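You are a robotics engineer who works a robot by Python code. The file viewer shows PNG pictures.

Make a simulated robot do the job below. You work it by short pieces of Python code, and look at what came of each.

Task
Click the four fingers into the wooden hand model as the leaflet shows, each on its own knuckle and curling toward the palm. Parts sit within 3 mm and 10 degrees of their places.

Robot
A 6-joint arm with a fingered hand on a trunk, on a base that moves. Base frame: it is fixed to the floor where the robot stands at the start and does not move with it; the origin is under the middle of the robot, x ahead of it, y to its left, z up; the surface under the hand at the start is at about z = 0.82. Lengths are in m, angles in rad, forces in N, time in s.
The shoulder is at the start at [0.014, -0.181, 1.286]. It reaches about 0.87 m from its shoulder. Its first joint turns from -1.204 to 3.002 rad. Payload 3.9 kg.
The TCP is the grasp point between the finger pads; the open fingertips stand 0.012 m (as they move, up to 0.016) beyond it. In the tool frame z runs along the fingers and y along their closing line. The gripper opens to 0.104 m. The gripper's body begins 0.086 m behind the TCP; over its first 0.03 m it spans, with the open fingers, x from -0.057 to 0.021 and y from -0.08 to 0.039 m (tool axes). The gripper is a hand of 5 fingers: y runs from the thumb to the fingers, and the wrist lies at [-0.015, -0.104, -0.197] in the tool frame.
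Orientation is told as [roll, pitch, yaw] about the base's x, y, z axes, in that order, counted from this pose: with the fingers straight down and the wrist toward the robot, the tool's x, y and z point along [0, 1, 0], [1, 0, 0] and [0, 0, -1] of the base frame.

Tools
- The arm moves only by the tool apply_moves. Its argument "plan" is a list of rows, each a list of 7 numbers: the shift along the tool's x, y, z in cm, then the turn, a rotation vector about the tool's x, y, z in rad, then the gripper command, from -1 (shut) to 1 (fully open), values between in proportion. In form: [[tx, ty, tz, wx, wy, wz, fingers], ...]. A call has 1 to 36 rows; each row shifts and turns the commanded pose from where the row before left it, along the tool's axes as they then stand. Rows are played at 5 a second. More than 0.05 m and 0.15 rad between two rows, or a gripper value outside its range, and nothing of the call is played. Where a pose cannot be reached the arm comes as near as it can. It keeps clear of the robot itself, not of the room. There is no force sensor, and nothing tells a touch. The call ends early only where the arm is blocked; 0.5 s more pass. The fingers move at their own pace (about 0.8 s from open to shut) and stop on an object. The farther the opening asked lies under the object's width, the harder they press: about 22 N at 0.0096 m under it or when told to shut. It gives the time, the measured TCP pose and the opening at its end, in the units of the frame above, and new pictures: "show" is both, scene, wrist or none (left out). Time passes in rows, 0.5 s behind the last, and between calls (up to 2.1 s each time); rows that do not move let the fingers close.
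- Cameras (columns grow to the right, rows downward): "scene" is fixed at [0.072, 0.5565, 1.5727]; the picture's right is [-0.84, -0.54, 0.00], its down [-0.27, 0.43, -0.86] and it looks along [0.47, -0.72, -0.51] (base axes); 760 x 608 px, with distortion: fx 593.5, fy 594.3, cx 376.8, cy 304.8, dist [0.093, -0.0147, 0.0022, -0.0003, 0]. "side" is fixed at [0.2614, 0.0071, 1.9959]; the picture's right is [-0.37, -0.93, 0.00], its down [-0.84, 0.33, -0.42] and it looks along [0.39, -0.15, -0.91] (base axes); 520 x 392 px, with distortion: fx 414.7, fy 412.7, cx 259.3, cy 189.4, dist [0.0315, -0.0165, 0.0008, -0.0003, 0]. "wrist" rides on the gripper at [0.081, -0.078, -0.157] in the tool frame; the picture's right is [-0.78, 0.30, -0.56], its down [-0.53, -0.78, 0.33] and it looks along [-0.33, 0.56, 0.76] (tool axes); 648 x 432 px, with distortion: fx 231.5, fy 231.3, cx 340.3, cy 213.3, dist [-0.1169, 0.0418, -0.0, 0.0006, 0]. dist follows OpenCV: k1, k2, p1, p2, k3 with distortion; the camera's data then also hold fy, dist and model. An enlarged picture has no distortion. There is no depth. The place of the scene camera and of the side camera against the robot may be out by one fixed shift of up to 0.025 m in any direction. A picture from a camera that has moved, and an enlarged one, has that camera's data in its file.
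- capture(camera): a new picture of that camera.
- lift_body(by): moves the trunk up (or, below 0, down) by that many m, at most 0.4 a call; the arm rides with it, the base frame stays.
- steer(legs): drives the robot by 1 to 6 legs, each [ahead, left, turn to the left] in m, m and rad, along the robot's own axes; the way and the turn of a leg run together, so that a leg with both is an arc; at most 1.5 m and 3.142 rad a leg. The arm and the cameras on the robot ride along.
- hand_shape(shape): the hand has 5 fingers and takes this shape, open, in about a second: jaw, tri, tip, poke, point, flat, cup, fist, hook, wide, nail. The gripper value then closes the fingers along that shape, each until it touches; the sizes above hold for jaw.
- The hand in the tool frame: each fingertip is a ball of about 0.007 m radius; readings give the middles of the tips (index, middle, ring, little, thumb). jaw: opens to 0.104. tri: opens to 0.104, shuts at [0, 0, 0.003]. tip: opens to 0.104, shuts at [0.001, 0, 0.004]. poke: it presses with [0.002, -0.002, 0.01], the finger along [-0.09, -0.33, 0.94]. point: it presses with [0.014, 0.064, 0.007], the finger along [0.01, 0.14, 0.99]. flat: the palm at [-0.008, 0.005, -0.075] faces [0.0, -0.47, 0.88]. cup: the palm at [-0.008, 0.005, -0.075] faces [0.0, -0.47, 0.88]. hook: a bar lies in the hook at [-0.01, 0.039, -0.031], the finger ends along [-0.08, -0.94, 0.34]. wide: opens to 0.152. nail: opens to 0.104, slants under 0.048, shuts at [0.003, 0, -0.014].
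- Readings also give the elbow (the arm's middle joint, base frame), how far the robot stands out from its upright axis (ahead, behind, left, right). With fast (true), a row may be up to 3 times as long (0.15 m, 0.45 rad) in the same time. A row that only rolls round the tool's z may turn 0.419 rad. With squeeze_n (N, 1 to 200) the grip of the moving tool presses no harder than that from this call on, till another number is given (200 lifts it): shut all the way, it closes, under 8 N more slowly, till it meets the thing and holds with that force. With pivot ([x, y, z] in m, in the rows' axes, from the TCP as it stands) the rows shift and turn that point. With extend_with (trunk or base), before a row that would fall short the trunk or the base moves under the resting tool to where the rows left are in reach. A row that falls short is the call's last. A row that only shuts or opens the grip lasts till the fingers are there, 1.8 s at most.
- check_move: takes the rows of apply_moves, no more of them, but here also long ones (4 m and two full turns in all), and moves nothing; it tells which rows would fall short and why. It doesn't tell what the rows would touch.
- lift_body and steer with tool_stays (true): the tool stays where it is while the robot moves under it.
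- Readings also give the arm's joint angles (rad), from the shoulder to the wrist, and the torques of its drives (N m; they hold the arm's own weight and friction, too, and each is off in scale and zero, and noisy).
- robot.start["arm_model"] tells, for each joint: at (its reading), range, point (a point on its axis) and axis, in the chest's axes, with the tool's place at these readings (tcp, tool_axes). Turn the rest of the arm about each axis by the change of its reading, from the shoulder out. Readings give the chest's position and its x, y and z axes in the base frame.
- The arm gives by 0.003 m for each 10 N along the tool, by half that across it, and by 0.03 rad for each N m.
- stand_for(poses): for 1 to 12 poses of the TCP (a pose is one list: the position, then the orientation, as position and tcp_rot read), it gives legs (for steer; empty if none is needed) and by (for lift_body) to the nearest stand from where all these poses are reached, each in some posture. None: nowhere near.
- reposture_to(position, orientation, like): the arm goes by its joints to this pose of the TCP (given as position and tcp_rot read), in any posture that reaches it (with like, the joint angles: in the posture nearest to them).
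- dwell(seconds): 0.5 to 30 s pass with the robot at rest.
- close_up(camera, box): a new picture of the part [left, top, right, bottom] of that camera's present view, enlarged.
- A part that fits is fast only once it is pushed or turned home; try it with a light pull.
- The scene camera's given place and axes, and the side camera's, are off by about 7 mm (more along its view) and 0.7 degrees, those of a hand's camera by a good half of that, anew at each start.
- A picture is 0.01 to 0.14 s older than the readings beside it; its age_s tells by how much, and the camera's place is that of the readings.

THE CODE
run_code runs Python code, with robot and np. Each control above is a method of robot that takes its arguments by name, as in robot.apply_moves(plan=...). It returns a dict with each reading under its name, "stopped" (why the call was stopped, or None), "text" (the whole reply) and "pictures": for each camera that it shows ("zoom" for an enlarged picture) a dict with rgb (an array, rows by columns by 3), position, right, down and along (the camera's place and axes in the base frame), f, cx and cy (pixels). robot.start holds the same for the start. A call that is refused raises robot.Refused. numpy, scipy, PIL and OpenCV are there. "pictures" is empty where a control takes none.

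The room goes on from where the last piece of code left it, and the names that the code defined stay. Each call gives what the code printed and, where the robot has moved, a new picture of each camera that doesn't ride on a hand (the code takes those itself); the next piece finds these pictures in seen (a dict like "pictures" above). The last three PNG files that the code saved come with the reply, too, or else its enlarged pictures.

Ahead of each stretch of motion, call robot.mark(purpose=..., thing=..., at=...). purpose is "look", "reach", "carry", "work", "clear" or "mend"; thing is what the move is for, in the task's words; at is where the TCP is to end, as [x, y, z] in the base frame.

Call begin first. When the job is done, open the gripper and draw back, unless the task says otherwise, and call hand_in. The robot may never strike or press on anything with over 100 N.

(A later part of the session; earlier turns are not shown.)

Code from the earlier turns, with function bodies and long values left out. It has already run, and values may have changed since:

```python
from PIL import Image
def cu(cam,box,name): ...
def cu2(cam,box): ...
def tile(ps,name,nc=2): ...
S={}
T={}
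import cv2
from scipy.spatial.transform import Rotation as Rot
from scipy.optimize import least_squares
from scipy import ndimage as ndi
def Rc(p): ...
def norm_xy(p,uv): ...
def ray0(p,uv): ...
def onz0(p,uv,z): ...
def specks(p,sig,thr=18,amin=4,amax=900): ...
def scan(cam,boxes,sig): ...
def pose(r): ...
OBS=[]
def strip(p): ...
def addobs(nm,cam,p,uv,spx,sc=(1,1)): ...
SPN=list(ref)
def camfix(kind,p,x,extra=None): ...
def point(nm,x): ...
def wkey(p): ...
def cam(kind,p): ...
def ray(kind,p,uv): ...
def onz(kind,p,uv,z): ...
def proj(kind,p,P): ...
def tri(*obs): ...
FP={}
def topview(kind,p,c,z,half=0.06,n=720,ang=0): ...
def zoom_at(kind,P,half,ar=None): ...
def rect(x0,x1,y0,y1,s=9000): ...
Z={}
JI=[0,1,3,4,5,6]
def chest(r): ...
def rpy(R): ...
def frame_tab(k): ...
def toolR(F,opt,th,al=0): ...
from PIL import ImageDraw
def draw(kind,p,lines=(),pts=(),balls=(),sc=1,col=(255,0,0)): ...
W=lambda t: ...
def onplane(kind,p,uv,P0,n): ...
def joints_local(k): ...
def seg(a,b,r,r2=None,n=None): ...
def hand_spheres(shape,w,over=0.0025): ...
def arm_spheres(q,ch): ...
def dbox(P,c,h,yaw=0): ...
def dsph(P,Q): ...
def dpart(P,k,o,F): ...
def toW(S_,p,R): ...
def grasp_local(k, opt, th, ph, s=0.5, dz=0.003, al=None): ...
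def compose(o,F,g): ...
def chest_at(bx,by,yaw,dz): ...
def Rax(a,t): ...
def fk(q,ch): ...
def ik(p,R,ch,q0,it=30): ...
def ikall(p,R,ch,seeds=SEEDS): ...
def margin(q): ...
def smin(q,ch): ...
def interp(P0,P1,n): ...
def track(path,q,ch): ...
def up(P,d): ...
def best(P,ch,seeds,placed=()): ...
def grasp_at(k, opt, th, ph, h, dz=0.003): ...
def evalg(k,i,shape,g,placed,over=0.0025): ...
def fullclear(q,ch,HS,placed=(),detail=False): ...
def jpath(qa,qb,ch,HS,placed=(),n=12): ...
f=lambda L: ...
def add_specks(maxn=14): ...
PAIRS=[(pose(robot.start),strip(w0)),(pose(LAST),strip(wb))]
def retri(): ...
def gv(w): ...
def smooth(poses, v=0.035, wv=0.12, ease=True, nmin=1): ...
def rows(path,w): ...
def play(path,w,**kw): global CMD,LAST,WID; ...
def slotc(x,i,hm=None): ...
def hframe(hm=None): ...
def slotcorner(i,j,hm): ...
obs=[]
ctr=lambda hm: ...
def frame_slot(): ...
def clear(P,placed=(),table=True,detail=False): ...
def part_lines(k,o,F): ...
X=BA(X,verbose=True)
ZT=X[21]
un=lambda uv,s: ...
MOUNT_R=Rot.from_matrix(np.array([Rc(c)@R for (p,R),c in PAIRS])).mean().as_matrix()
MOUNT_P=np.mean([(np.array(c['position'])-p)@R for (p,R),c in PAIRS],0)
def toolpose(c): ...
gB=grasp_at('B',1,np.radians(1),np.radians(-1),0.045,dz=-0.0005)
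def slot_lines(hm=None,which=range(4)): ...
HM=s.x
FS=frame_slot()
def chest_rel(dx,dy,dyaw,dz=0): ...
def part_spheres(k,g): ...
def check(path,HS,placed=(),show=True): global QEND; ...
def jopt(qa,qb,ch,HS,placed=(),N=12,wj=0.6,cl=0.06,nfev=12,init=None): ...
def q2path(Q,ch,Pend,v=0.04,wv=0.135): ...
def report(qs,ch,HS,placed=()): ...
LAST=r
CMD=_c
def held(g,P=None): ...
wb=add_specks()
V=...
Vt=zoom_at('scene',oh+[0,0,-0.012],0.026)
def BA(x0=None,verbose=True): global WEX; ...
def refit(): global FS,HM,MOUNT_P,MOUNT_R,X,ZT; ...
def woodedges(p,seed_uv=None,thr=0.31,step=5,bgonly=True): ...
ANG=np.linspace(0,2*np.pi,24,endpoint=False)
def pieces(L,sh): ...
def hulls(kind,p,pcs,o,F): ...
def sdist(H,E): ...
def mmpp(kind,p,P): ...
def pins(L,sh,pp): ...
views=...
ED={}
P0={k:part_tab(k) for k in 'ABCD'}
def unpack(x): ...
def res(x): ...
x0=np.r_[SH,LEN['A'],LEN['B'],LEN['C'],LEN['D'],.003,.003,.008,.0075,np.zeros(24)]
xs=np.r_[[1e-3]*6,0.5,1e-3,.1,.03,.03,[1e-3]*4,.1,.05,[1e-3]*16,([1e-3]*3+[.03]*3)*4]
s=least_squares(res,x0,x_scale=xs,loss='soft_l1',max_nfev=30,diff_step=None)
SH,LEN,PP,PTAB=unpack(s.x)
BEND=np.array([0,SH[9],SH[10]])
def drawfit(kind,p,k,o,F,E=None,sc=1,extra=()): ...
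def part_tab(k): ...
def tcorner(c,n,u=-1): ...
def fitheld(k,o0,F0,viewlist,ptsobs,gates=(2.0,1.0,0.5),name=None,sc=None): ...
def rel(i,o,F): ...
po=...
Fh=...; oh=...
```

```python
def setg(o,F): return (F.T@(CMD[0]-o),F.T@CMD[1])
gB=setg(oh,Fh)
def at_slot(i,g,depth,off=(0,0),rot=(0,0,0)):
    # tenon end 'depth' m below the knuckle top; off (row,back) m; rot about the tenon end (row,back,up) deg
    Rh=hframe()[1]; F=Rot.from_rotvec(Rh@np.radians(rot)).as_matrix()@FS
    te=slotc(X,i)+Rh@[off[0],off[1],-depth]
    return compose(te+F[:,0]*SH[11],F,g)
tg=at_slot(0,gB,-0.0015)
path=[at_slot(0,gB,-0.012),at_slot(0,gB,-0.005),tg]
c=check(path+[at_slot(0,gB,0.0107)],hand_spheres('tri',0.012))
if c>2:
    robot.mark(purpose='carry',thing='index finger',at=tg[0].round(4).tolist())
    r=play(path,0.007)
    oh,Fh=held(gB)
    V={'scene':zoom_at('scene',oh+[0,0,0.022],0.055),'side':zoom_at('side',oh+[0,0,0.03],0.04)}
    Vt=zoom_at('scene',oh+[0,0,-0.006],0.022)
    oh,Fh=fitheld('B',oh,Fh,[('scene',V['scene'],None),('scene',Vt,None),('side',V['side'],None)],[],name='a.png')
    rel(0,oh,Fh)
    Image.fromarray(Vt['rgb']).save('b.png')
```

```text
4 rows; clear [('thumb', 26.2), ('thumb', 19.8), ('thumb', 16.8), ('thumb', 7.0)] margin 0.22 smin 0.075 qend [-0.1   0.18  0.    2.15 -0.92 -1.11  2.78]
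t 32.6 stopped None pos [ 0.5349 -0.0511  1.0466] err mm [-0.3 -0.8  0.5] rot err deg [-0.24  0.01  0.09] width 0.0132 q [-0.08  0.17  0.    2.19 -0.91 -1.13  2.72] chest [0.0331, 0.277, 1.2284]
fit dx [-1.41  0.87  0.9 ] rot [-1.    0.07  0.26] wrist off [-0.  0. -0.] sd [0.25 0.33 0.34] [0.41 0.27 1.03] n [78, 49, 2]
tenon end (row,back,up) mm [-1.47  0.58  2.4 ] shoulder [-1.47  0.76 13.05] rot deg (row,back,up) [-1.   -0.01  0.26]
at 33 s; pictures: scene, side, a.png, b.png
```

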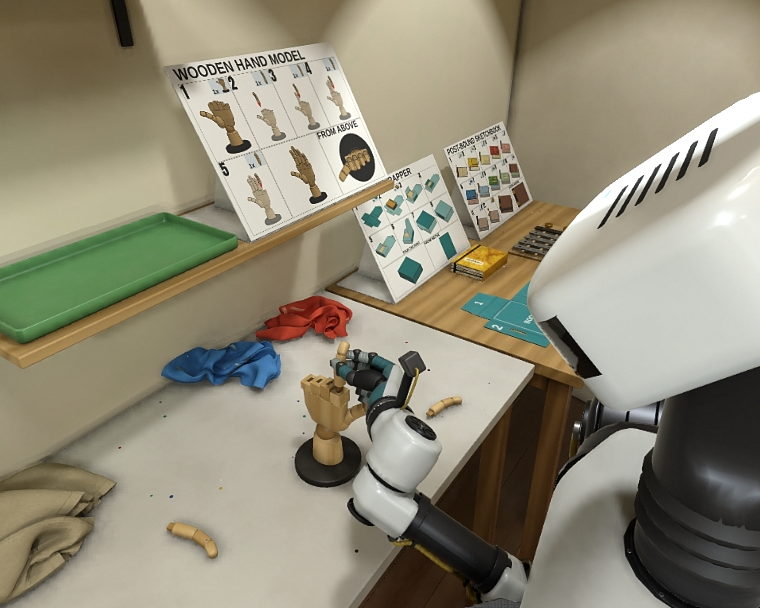

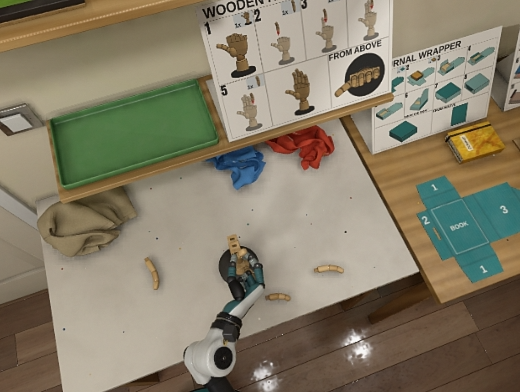

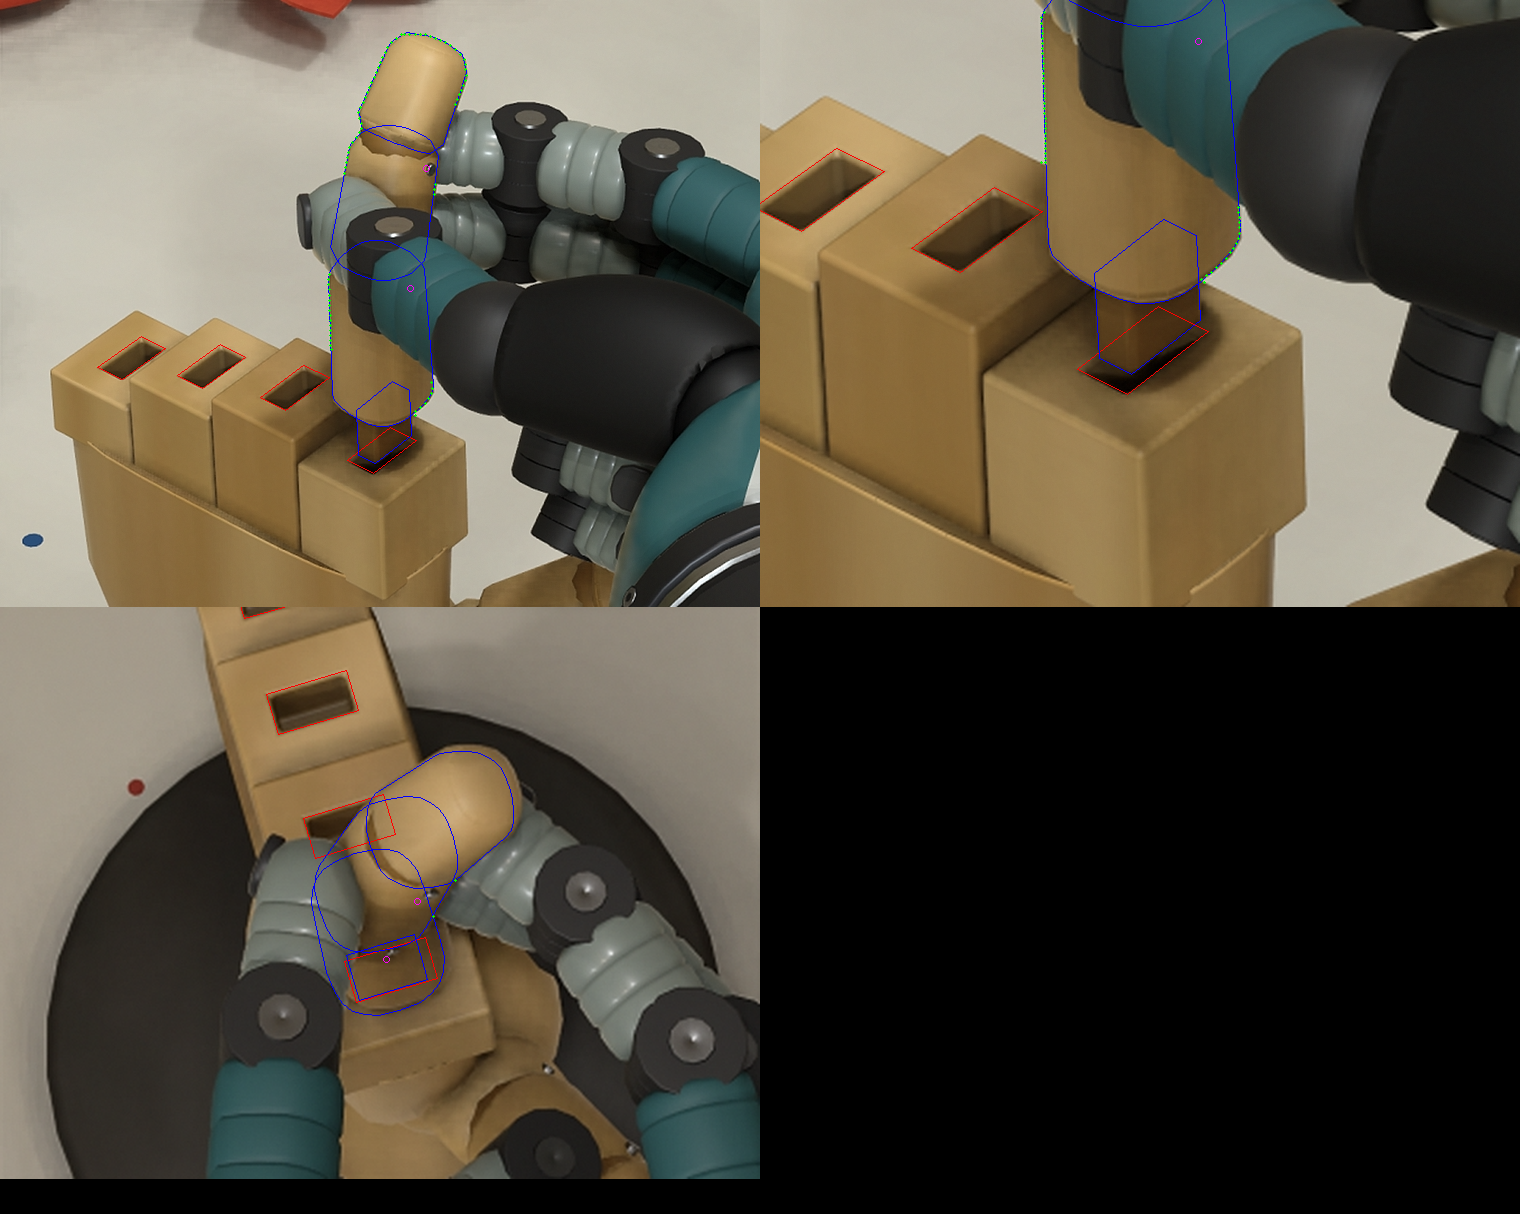

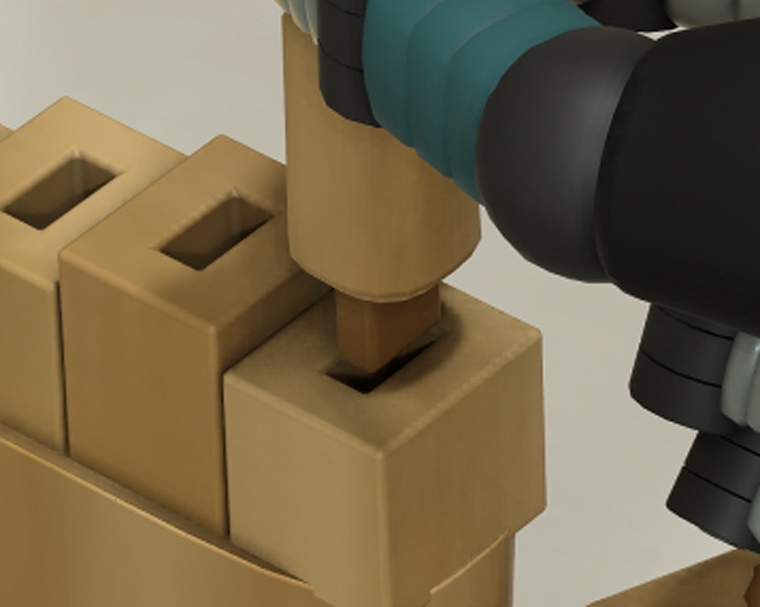

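```python
def pins(L,sh,pp):
    d1=np.array([np.cos(sh[9]),np.sin(sh[9]),0]); c1=np.array([-d1[1],d1[0],0])
    return np.array([[L[0]-pp[0],0,-pp[2]],np.array([L[0],0,0])+d1*(L[1]-pp[1])+c1*0.0004+[0,0,-pp[3]]])
sc=760/520
po=[('scene',V['scene'],'p2',(431,169),.25),('side',V['side'],'p2',un((432,284),sc),.25),('side',V['side'],'p1',un((389,345),sc),.25),
    ('scene',Vt,(-1,-1),(371,373),.15),('scene',Vt,(-1,1),(338,355),.15),('scene',Vt,(1,-1),(440,321),.2)]
Vw=zoom_at('wrist',oh+[0,0,0.03],0.05)
oh,Fh=fitheld('B',*held(gB),[('scene',V['scene'],None),('scene',Vt,None),('side',V['side'],woodedges(V['side'],step=4,bgonly=False)),('wrist',Vw,None)],po,gates=(1,0.6,0.4),name='a.png')
rel(0,oh,Fh)
```

```text
fit dx [-0.49 -0.32 -0.17] rot [-0.85  0.25 -0.57] wrist off [-0.05  0.47 -2.71] sd [0.14 0.2  0.15] [0.17 0.19 0.74] n [77, 48, 50, 28]
tenon end (row,back,up) mm [-0.5  -0.52  1.33] shoulder [-0.47 -0.36 11.97] rot deg (row,back,up) [-0.86  0.18 -0.57]
at 33 s; pictures: a.png
```

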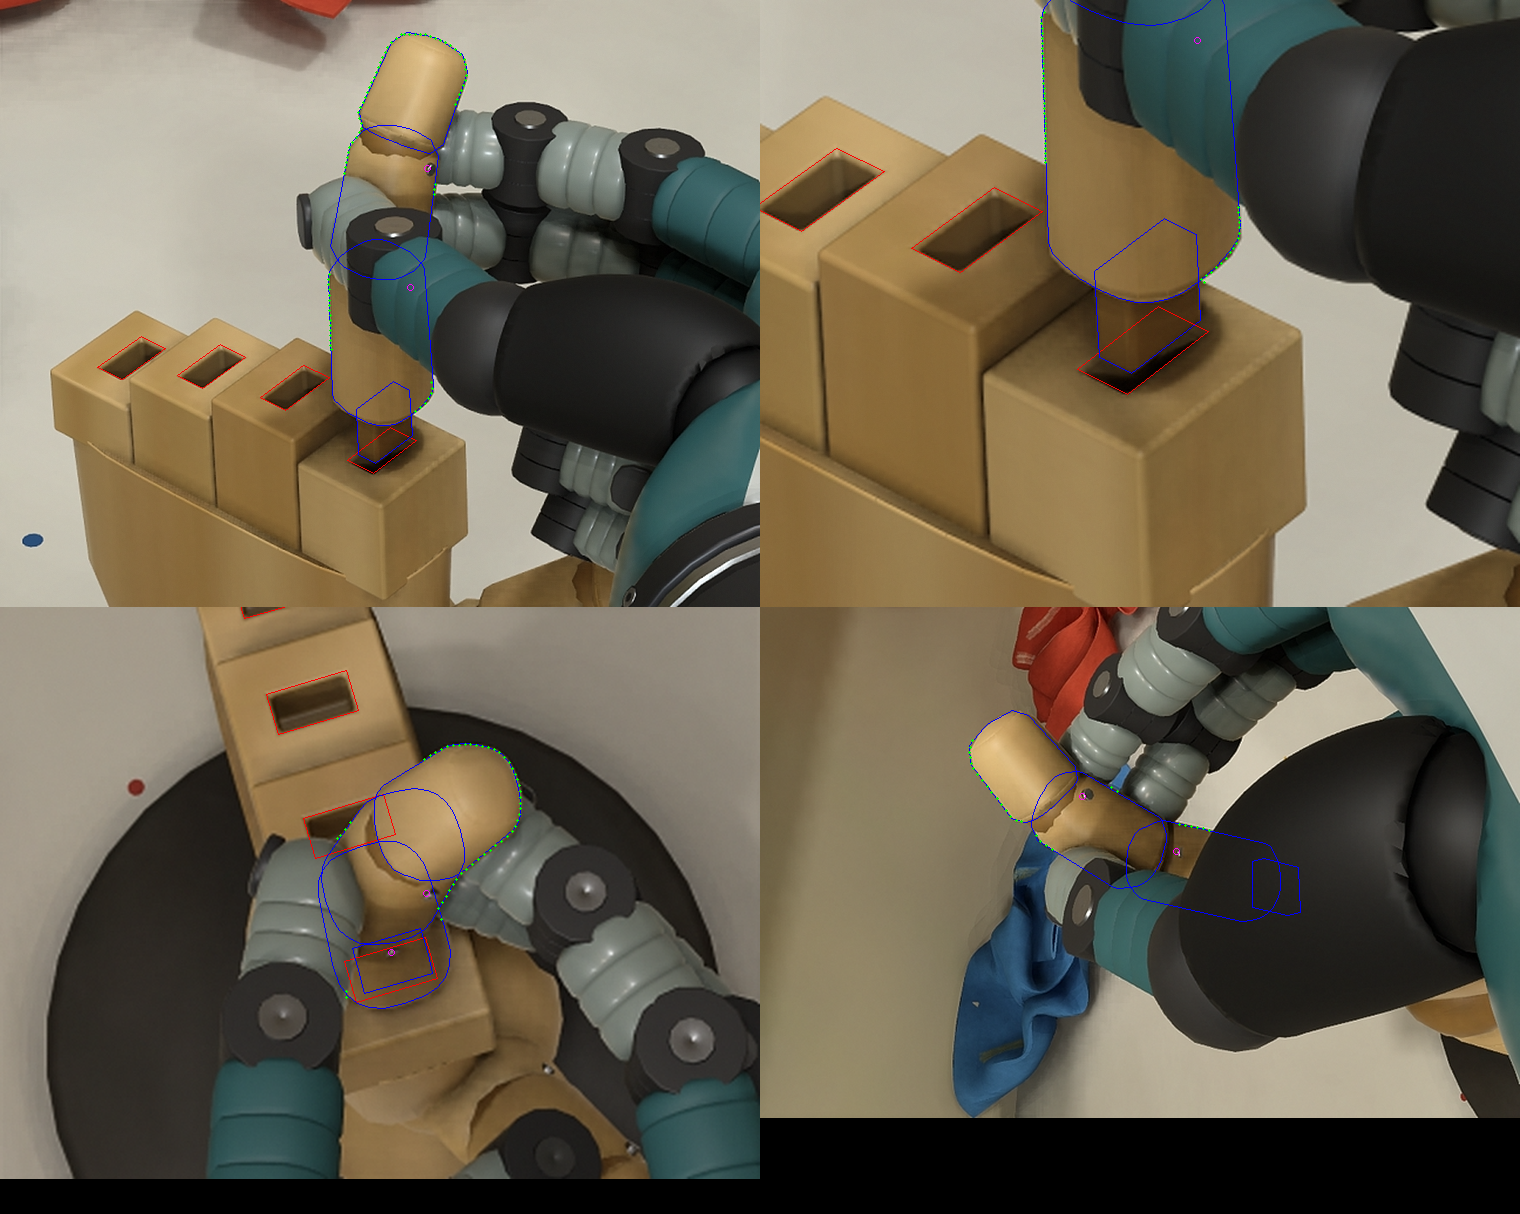

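```python
gB=setg(oh,Fh); tq0=np.array(LAST['joint torques'])
path=[at_slot(0,gB,d) for d in (-0.001,0.0005,0.003,0.006)]
robot.mark(purpose='work',thing='index finger',at=at_slot(0,gB,0.0107)[0].round(4).tolist())
r=play(path,0.007); print(np.array(r['joint torques'])-tq0)
def look(k,i,g,name='a.png',wrist=False,gates=(1.5,0.8,0.5),po=()):
    global V,Vt
    oh,Fh=held(g)
    V={'scene':zoom_at('scene',oh+[0,0,0.022],0.055),'side':zoom_at('side',oh+[0,0,0.03],0.04)}
    Vt=zoom_at('scene',slotc(X,i)+[0,0,0.004],0.022)
    vl=[('scene',V['scene'],None),('scene',Vt,None),('side',V['side'],woodedges(V['side'],step=4,bgonly=False))]
    if wrist: V['wrist']=zoom_at('wrist',oh+[0,0,0.02],0.055); vl.append(('wrist',V['wrist'],None))
    oh,Fh=fitheld(k,oh,Fh,vl,list(po),gates=gates,name=name); rel(i,oh,Fh); return oh,Fh
oh,Fh=look('B',0,gB)
```

```text
t 33.7 stopped None pos [ 0.5344 -0.0509  1.0389] err mm [-1.1 -0.3  0.2] rot err deg [-0.3   0.07 -0.05] width 0.0132 q [-0.09  0.17  0.    2.18 -0.9  -1.12  2.75] chest [0.0331, 0.2769, 1.2284]
[-0.88 -0.74  0.05  0.11 -0.1   0.07  0.  ]
fit dx [-0.66  1.52  0.98] rot [1.05 1.87 0.38] wrist off [ 0. -0.  0.] sd [0.26 0.33 0.17] [0.31 0.33 0.88] n [71, 31, 53]
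tenon end (row,back,up) mm [-1.13  1.63 -5.01] shoulder [-0.77  1.46  5.63] rot deg (row,back,up) [0.91 1.94 0.38]
at 34 s; pictures: scene, side, a.png
```

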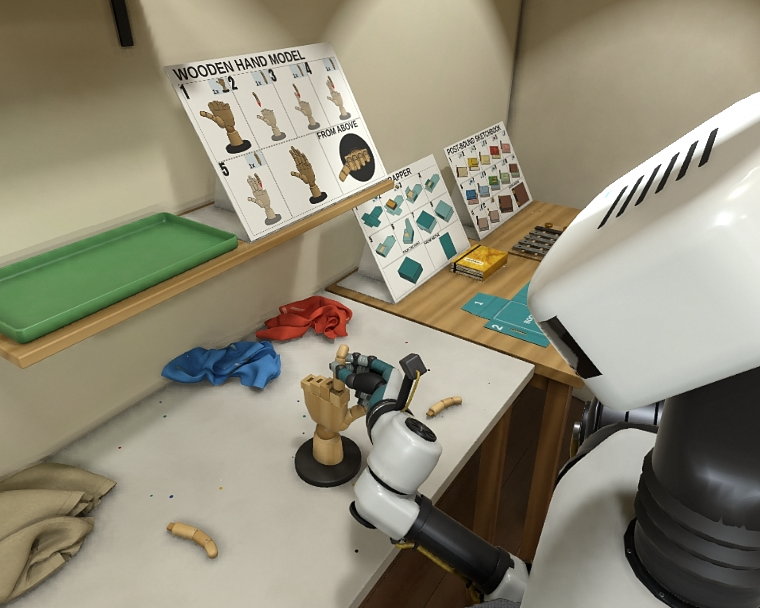

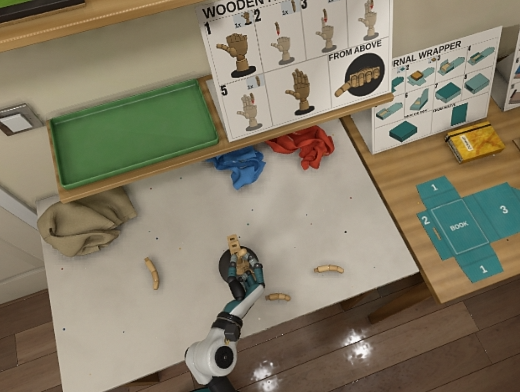

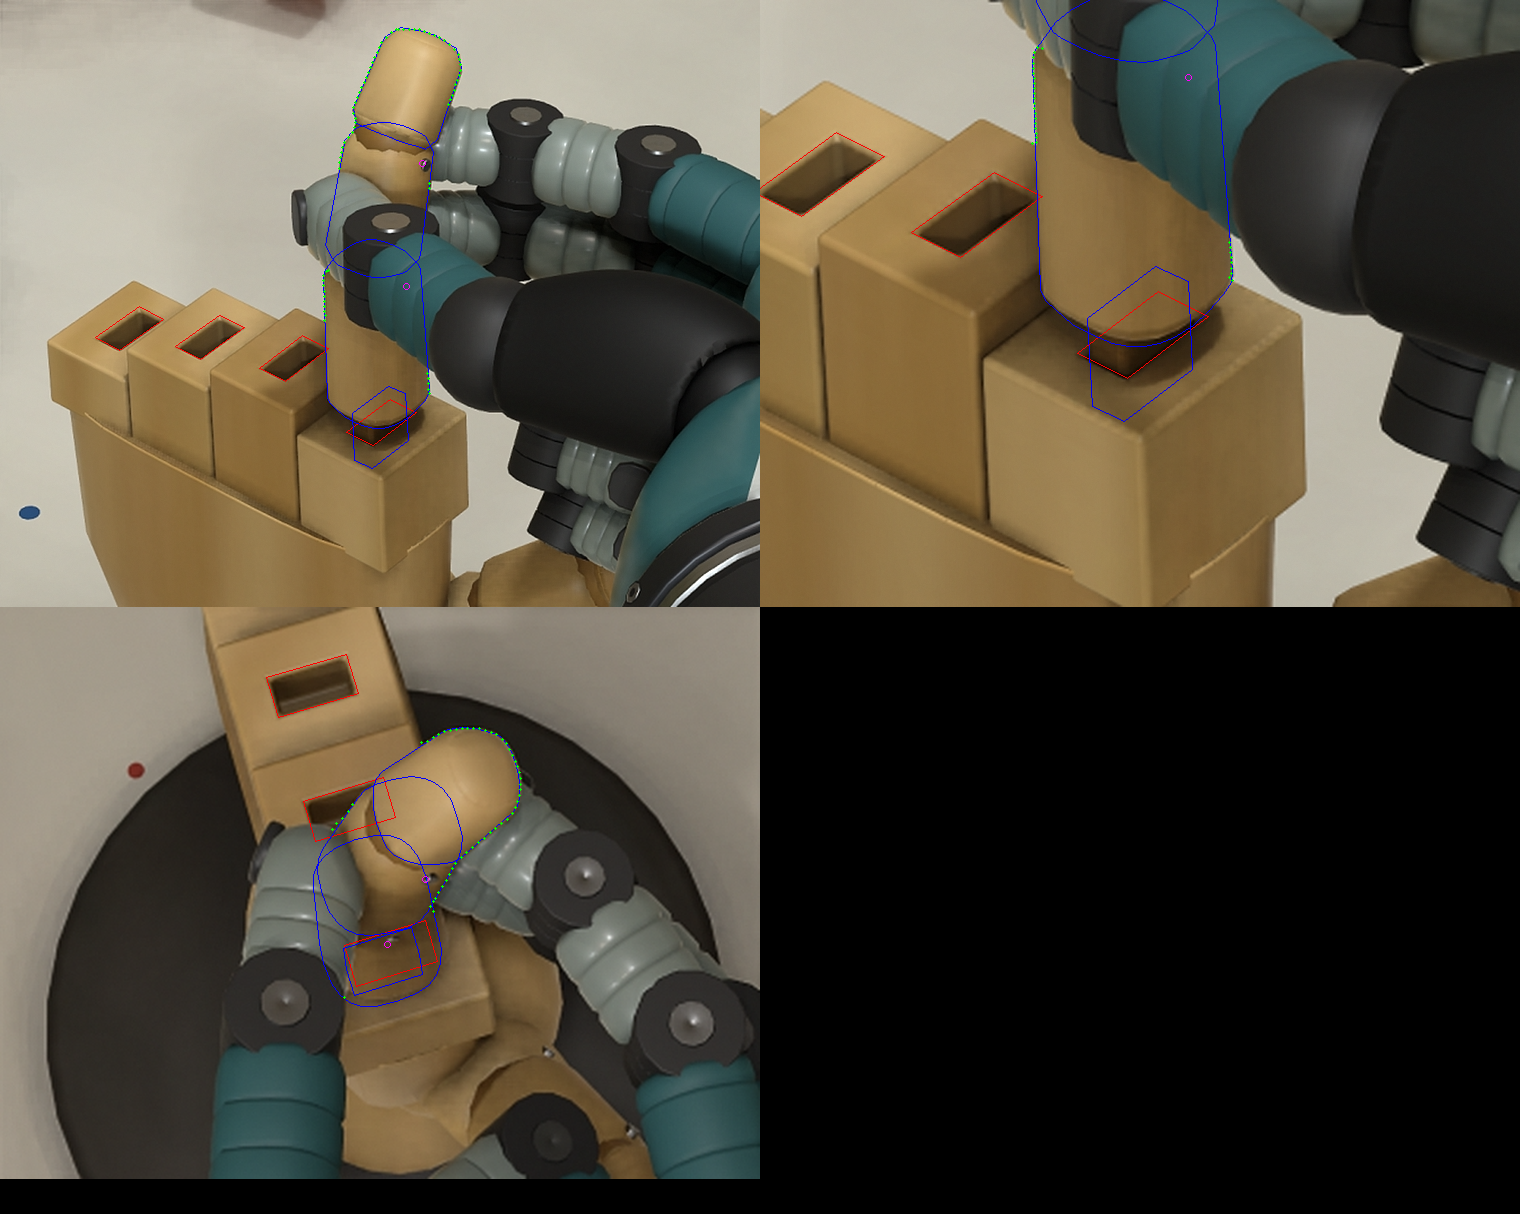

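```python
def force(r,tq0):
    q=np.array(r['joint angles']); p,R,pts,axs=fk(q,chest(r)); Jv=np.cross(axs,p-pts)
    dt=(np.array(r['joint torques'])-tq0)[JI]; w=1/np.array([.5,.5,.3,.1,.1,.06])
    return -np.linalg.lstsq(Jv*w[:,None],dt*w,rcond=None)[0],dt
path=[at_slot(0,gB,d) for d in (0.009,0.0115,0.013)]
r=play(path,0.007); print('force on hand',force(r,tq0),r['fingertips'])
oh,Fh=look('B',0,gB,gates=(3,1.5,0.8,0.5))
Image.fromarray(Vt['rgb']).save('b.png')
```

```text
t 34.5 stopped None pos [ 0.5334 -0.0504  1.035 ] err mm [-2.1  0.2  3.3] rot err deg [-0.27 -0.21 -0.03] width 0.0132 q [-0.1   0.17  0.    2.16 -0.92 -1.1   2.78] chest [0.0321, 0.2763, 1.2282]
force on hand (array([ 1.195 , -1.9821,  3.86  ]), array([-2.47, -0.9 , -1.92,  0.52, -0.26, -0.13])) [[0.0078, 0.0125, 0.0038], [-0.0099, 0.0129, 0.0028], [-0.0244, -0.0051, -0.0654], [-0.0373, -0.0052, -0.0703], [-0.0002, -0.0133, 0.0023]]
fit dx [-0.25  0.42  3.15] rot [ 0.35  1.08 -1.22] wrist off [-0.  0.  0.] sd [0.42 0.39 0.18] [0.35 0.64 1.49] n [61, 12, 48]
tenon end (row,back,up) mm [-0.49  0.45 -9.85] shoulder [-0.28  0.4   0.8 ] rot deg (row,back,up) [ 0.27  1.1  -1.22]
at 35 s; pictures: scene, side, a.png, b.png
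```

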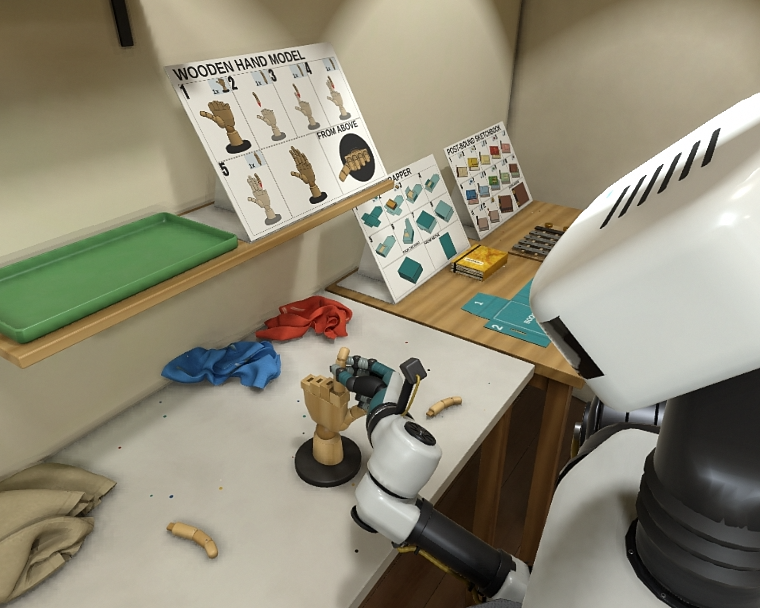

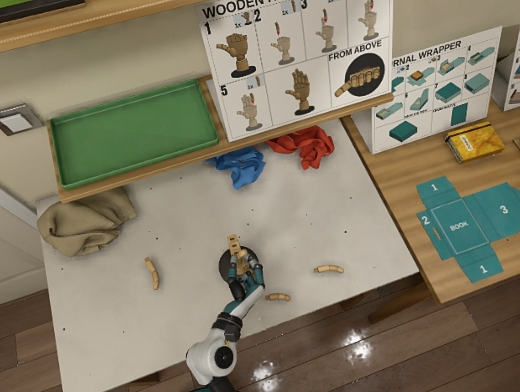

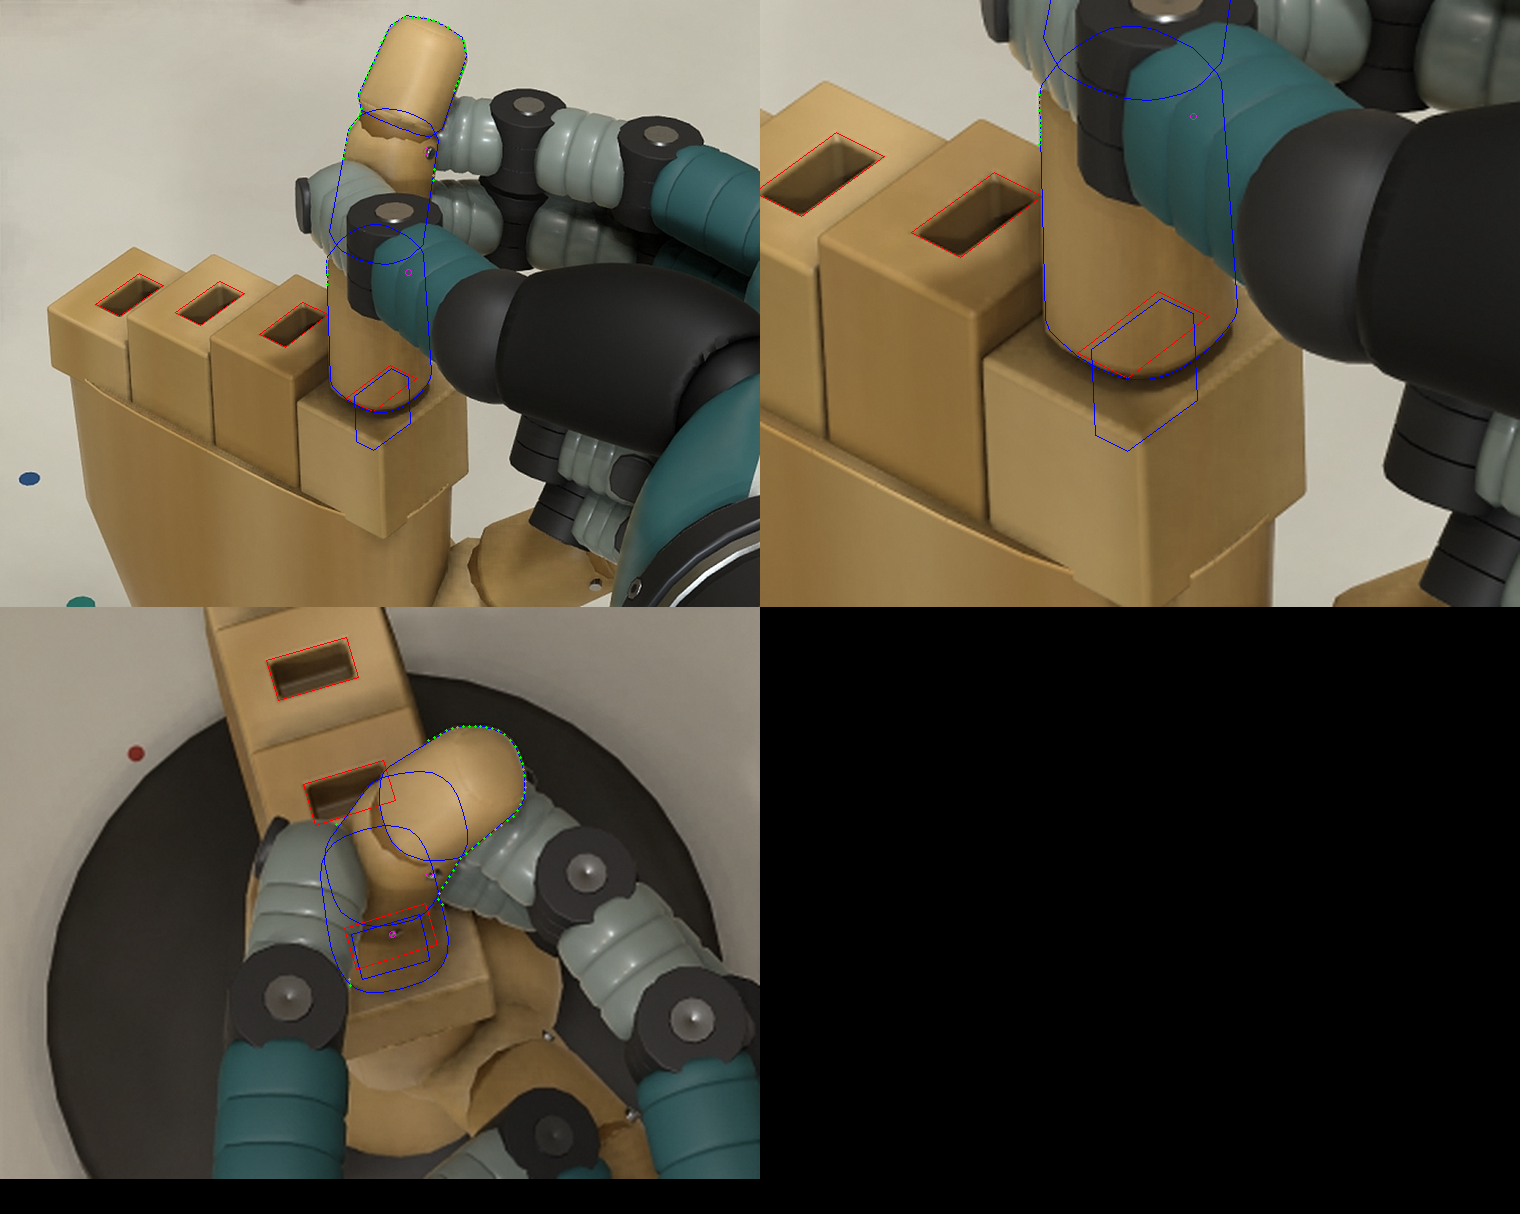

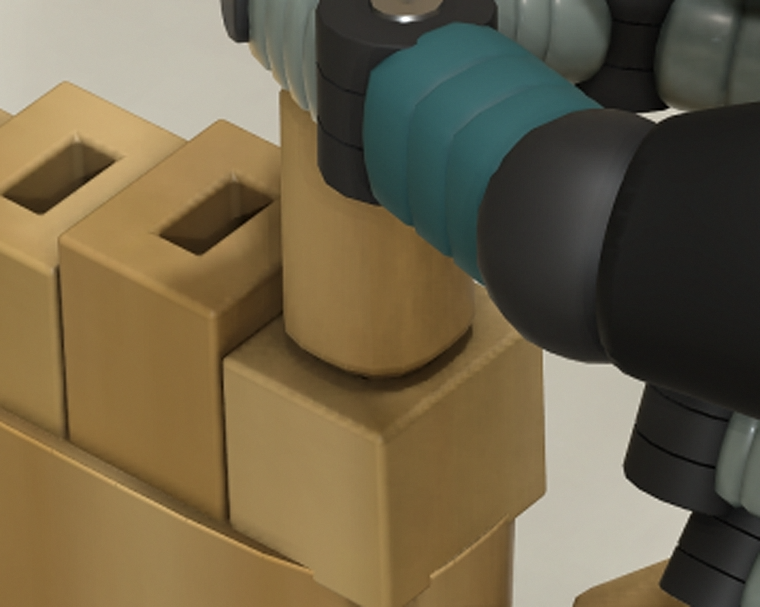

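```python
Vt_prev=Vt
path=[at_slot(0,gB,d) for d in (0.015,0.017)]
r=play(path,0.007); print('force on hand',force(r,tq0),r['fingertips'])
oh,Fh=fitheld('B',slotc(X,0),FS,[('scene',zoom_at('scene',slotc(X,0)+[0,0,0.03],0.055),None),('side',(p_:=zoom_at('side',slotc(X,0)+[0,0,0.03],0.04)),woodedges(p_,step=4,bgonly=False))],[],gates=(2,1,0.5)); rel(0,oh,Fh)
Vt=zoom_at('scene',slotc(X,0)+[0,0,0.004],0.022)
tile([draw('scene',Vt_prev,slot_lines(which=[1,2])),draw('scene',Vt,slot_lines(which=[1,2]))],'a.png')
```

```text
t 35.2 stopped None pos [ 0.5336 -0.0512  1.0344] err mm [-1.9 -0.6  6.7] rot err deg [-0.51 -0.35  0.1 ] width 0.0131 q [-0.11  0.17  0.    2.15 -0.93 -1.09  2.79] chest [0.0318, 0.2761, 1.2282]
force on hand (array([ 1.9246, -3.8029,  8.5876]), array([-4.54, -2.67, -4.28,  1.21, -0.62, -0.29])) [[0.0089, 0.0121, 0.0042], [-0.0099, 0.0129, 0.0028], [-0.0244, -0.0051, -0.0654], [-0.0373, -0.0052, -0.0703], [0.0006, -0.0127, 0.002]]
fit dx [-0.51  0.37  0.31] rot [ 0.36  1.1  -1.34] wrist off [0. 0. 0.] sd [0.5  0.32 0.17] [0.29 0.75 1.59] n [63, 49]
tenon end (row,back,up) mm [ -0.74   0.38 -10.33] shoulder [-0.54  0.33  0.31] rot deg (row,back,up) [ 0.28  1.12 -1.34]
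at 35 s; pictures: scene, side, a.png
```

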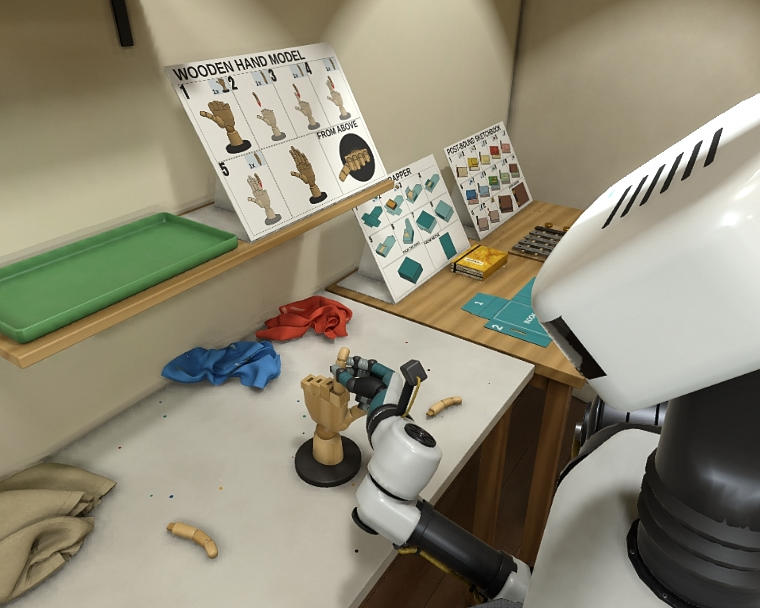

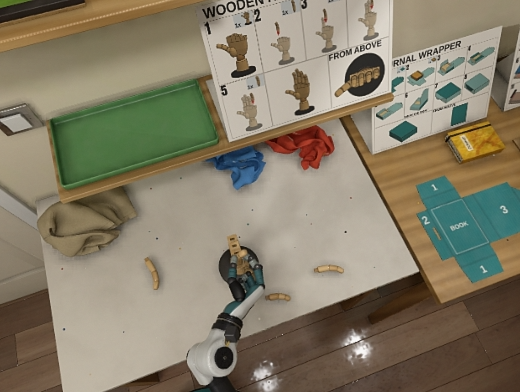

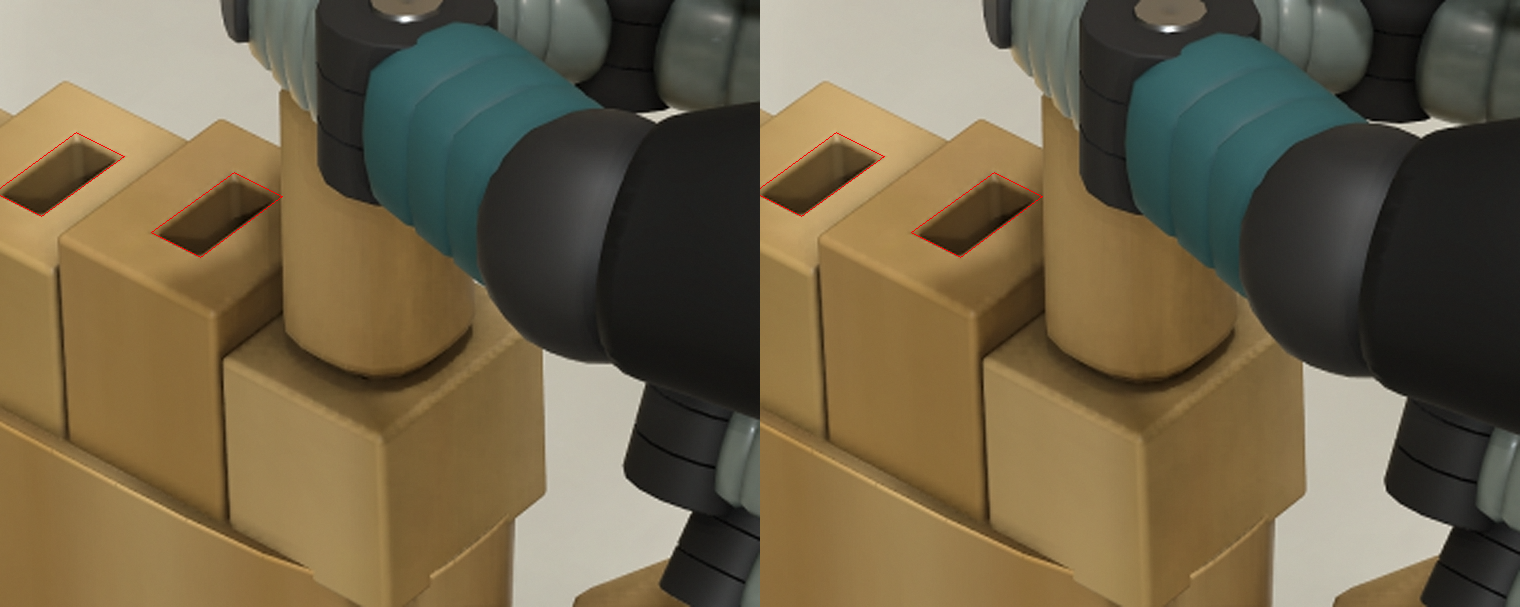

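```python
def seat(k,i,gates=(2,1,0.5),name=None):
    ps=zoom_at('scene',slotc(X,i)+[0,0,0.035],0.058); pd=zoom_at('side',slotc(X,i)+[0,-0.005,0.04],0.042)
    o,F=fitheld(k,slotc(X,i),FS,[('scene',ps,None),('side',pd,woodedges(pd,step=4,bgonly=False))],[],gates=gates,name=name); rel(i,o,F); return o,F
Vt_prev=Vt
path=[at_slot(0,gB,d) for d in (0.012,0.009,0.0072)]
r=play(path,0.007); print('force on hand',force(r,tq0),r['fingertips'])
seat('B',0,gates=(3,2,1,0.5))
Vt=zoom_at('scene',slotc(X,0)+[0,0,0.004],0.022)
tile([draw('scene',Vt_prev,slot_lines(which=[1,2])),draw('scene',Vt,slot_lines(which=[1,2]))],'a.png')
```

```text
t 36.3 stopped None pos [ 0.5346 -0.0508  1.0358] err mm [-0.9 -0.2 -1.7] rot err deg [-0.05  0.27  0.01] width 0.0132 q [-0.1   0.17  0.    2.17 -0.91 -1.12  2.75] chest [0.0336, 0.2768, 1.2273]
force on hand (array([ 3.3803, -5.7476, -5.2682]), array([ 2.21,  0.22,  3.37, -0.78,  1.11,  0.05])) [[0.0074, 0.0114, 0.0038], [-0.0099, 0.0129, 0.0028], [-0.0244, -0.0051, -0.0654], [-0.0373, -0.0052, -0.0703], [-0.0006, -0.013, 0.0021]]
fit dx [0.01 0.41 0.54] rot [ 0.22  0.94 -0.79] wrist off [-0. -0. -0.] sd [0.45 0.25 0.17] [0.24 0.68 1.47] n [56, 50]
tenon end (row,back,up) mm [ -0.2    0.44 -10.11] shoulder [-0.02  0.41  0.54] rot deg (row,back,up) [ 0.15  0.96 -0.79]
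at 36 s; pictures: scene, side, a.png
```

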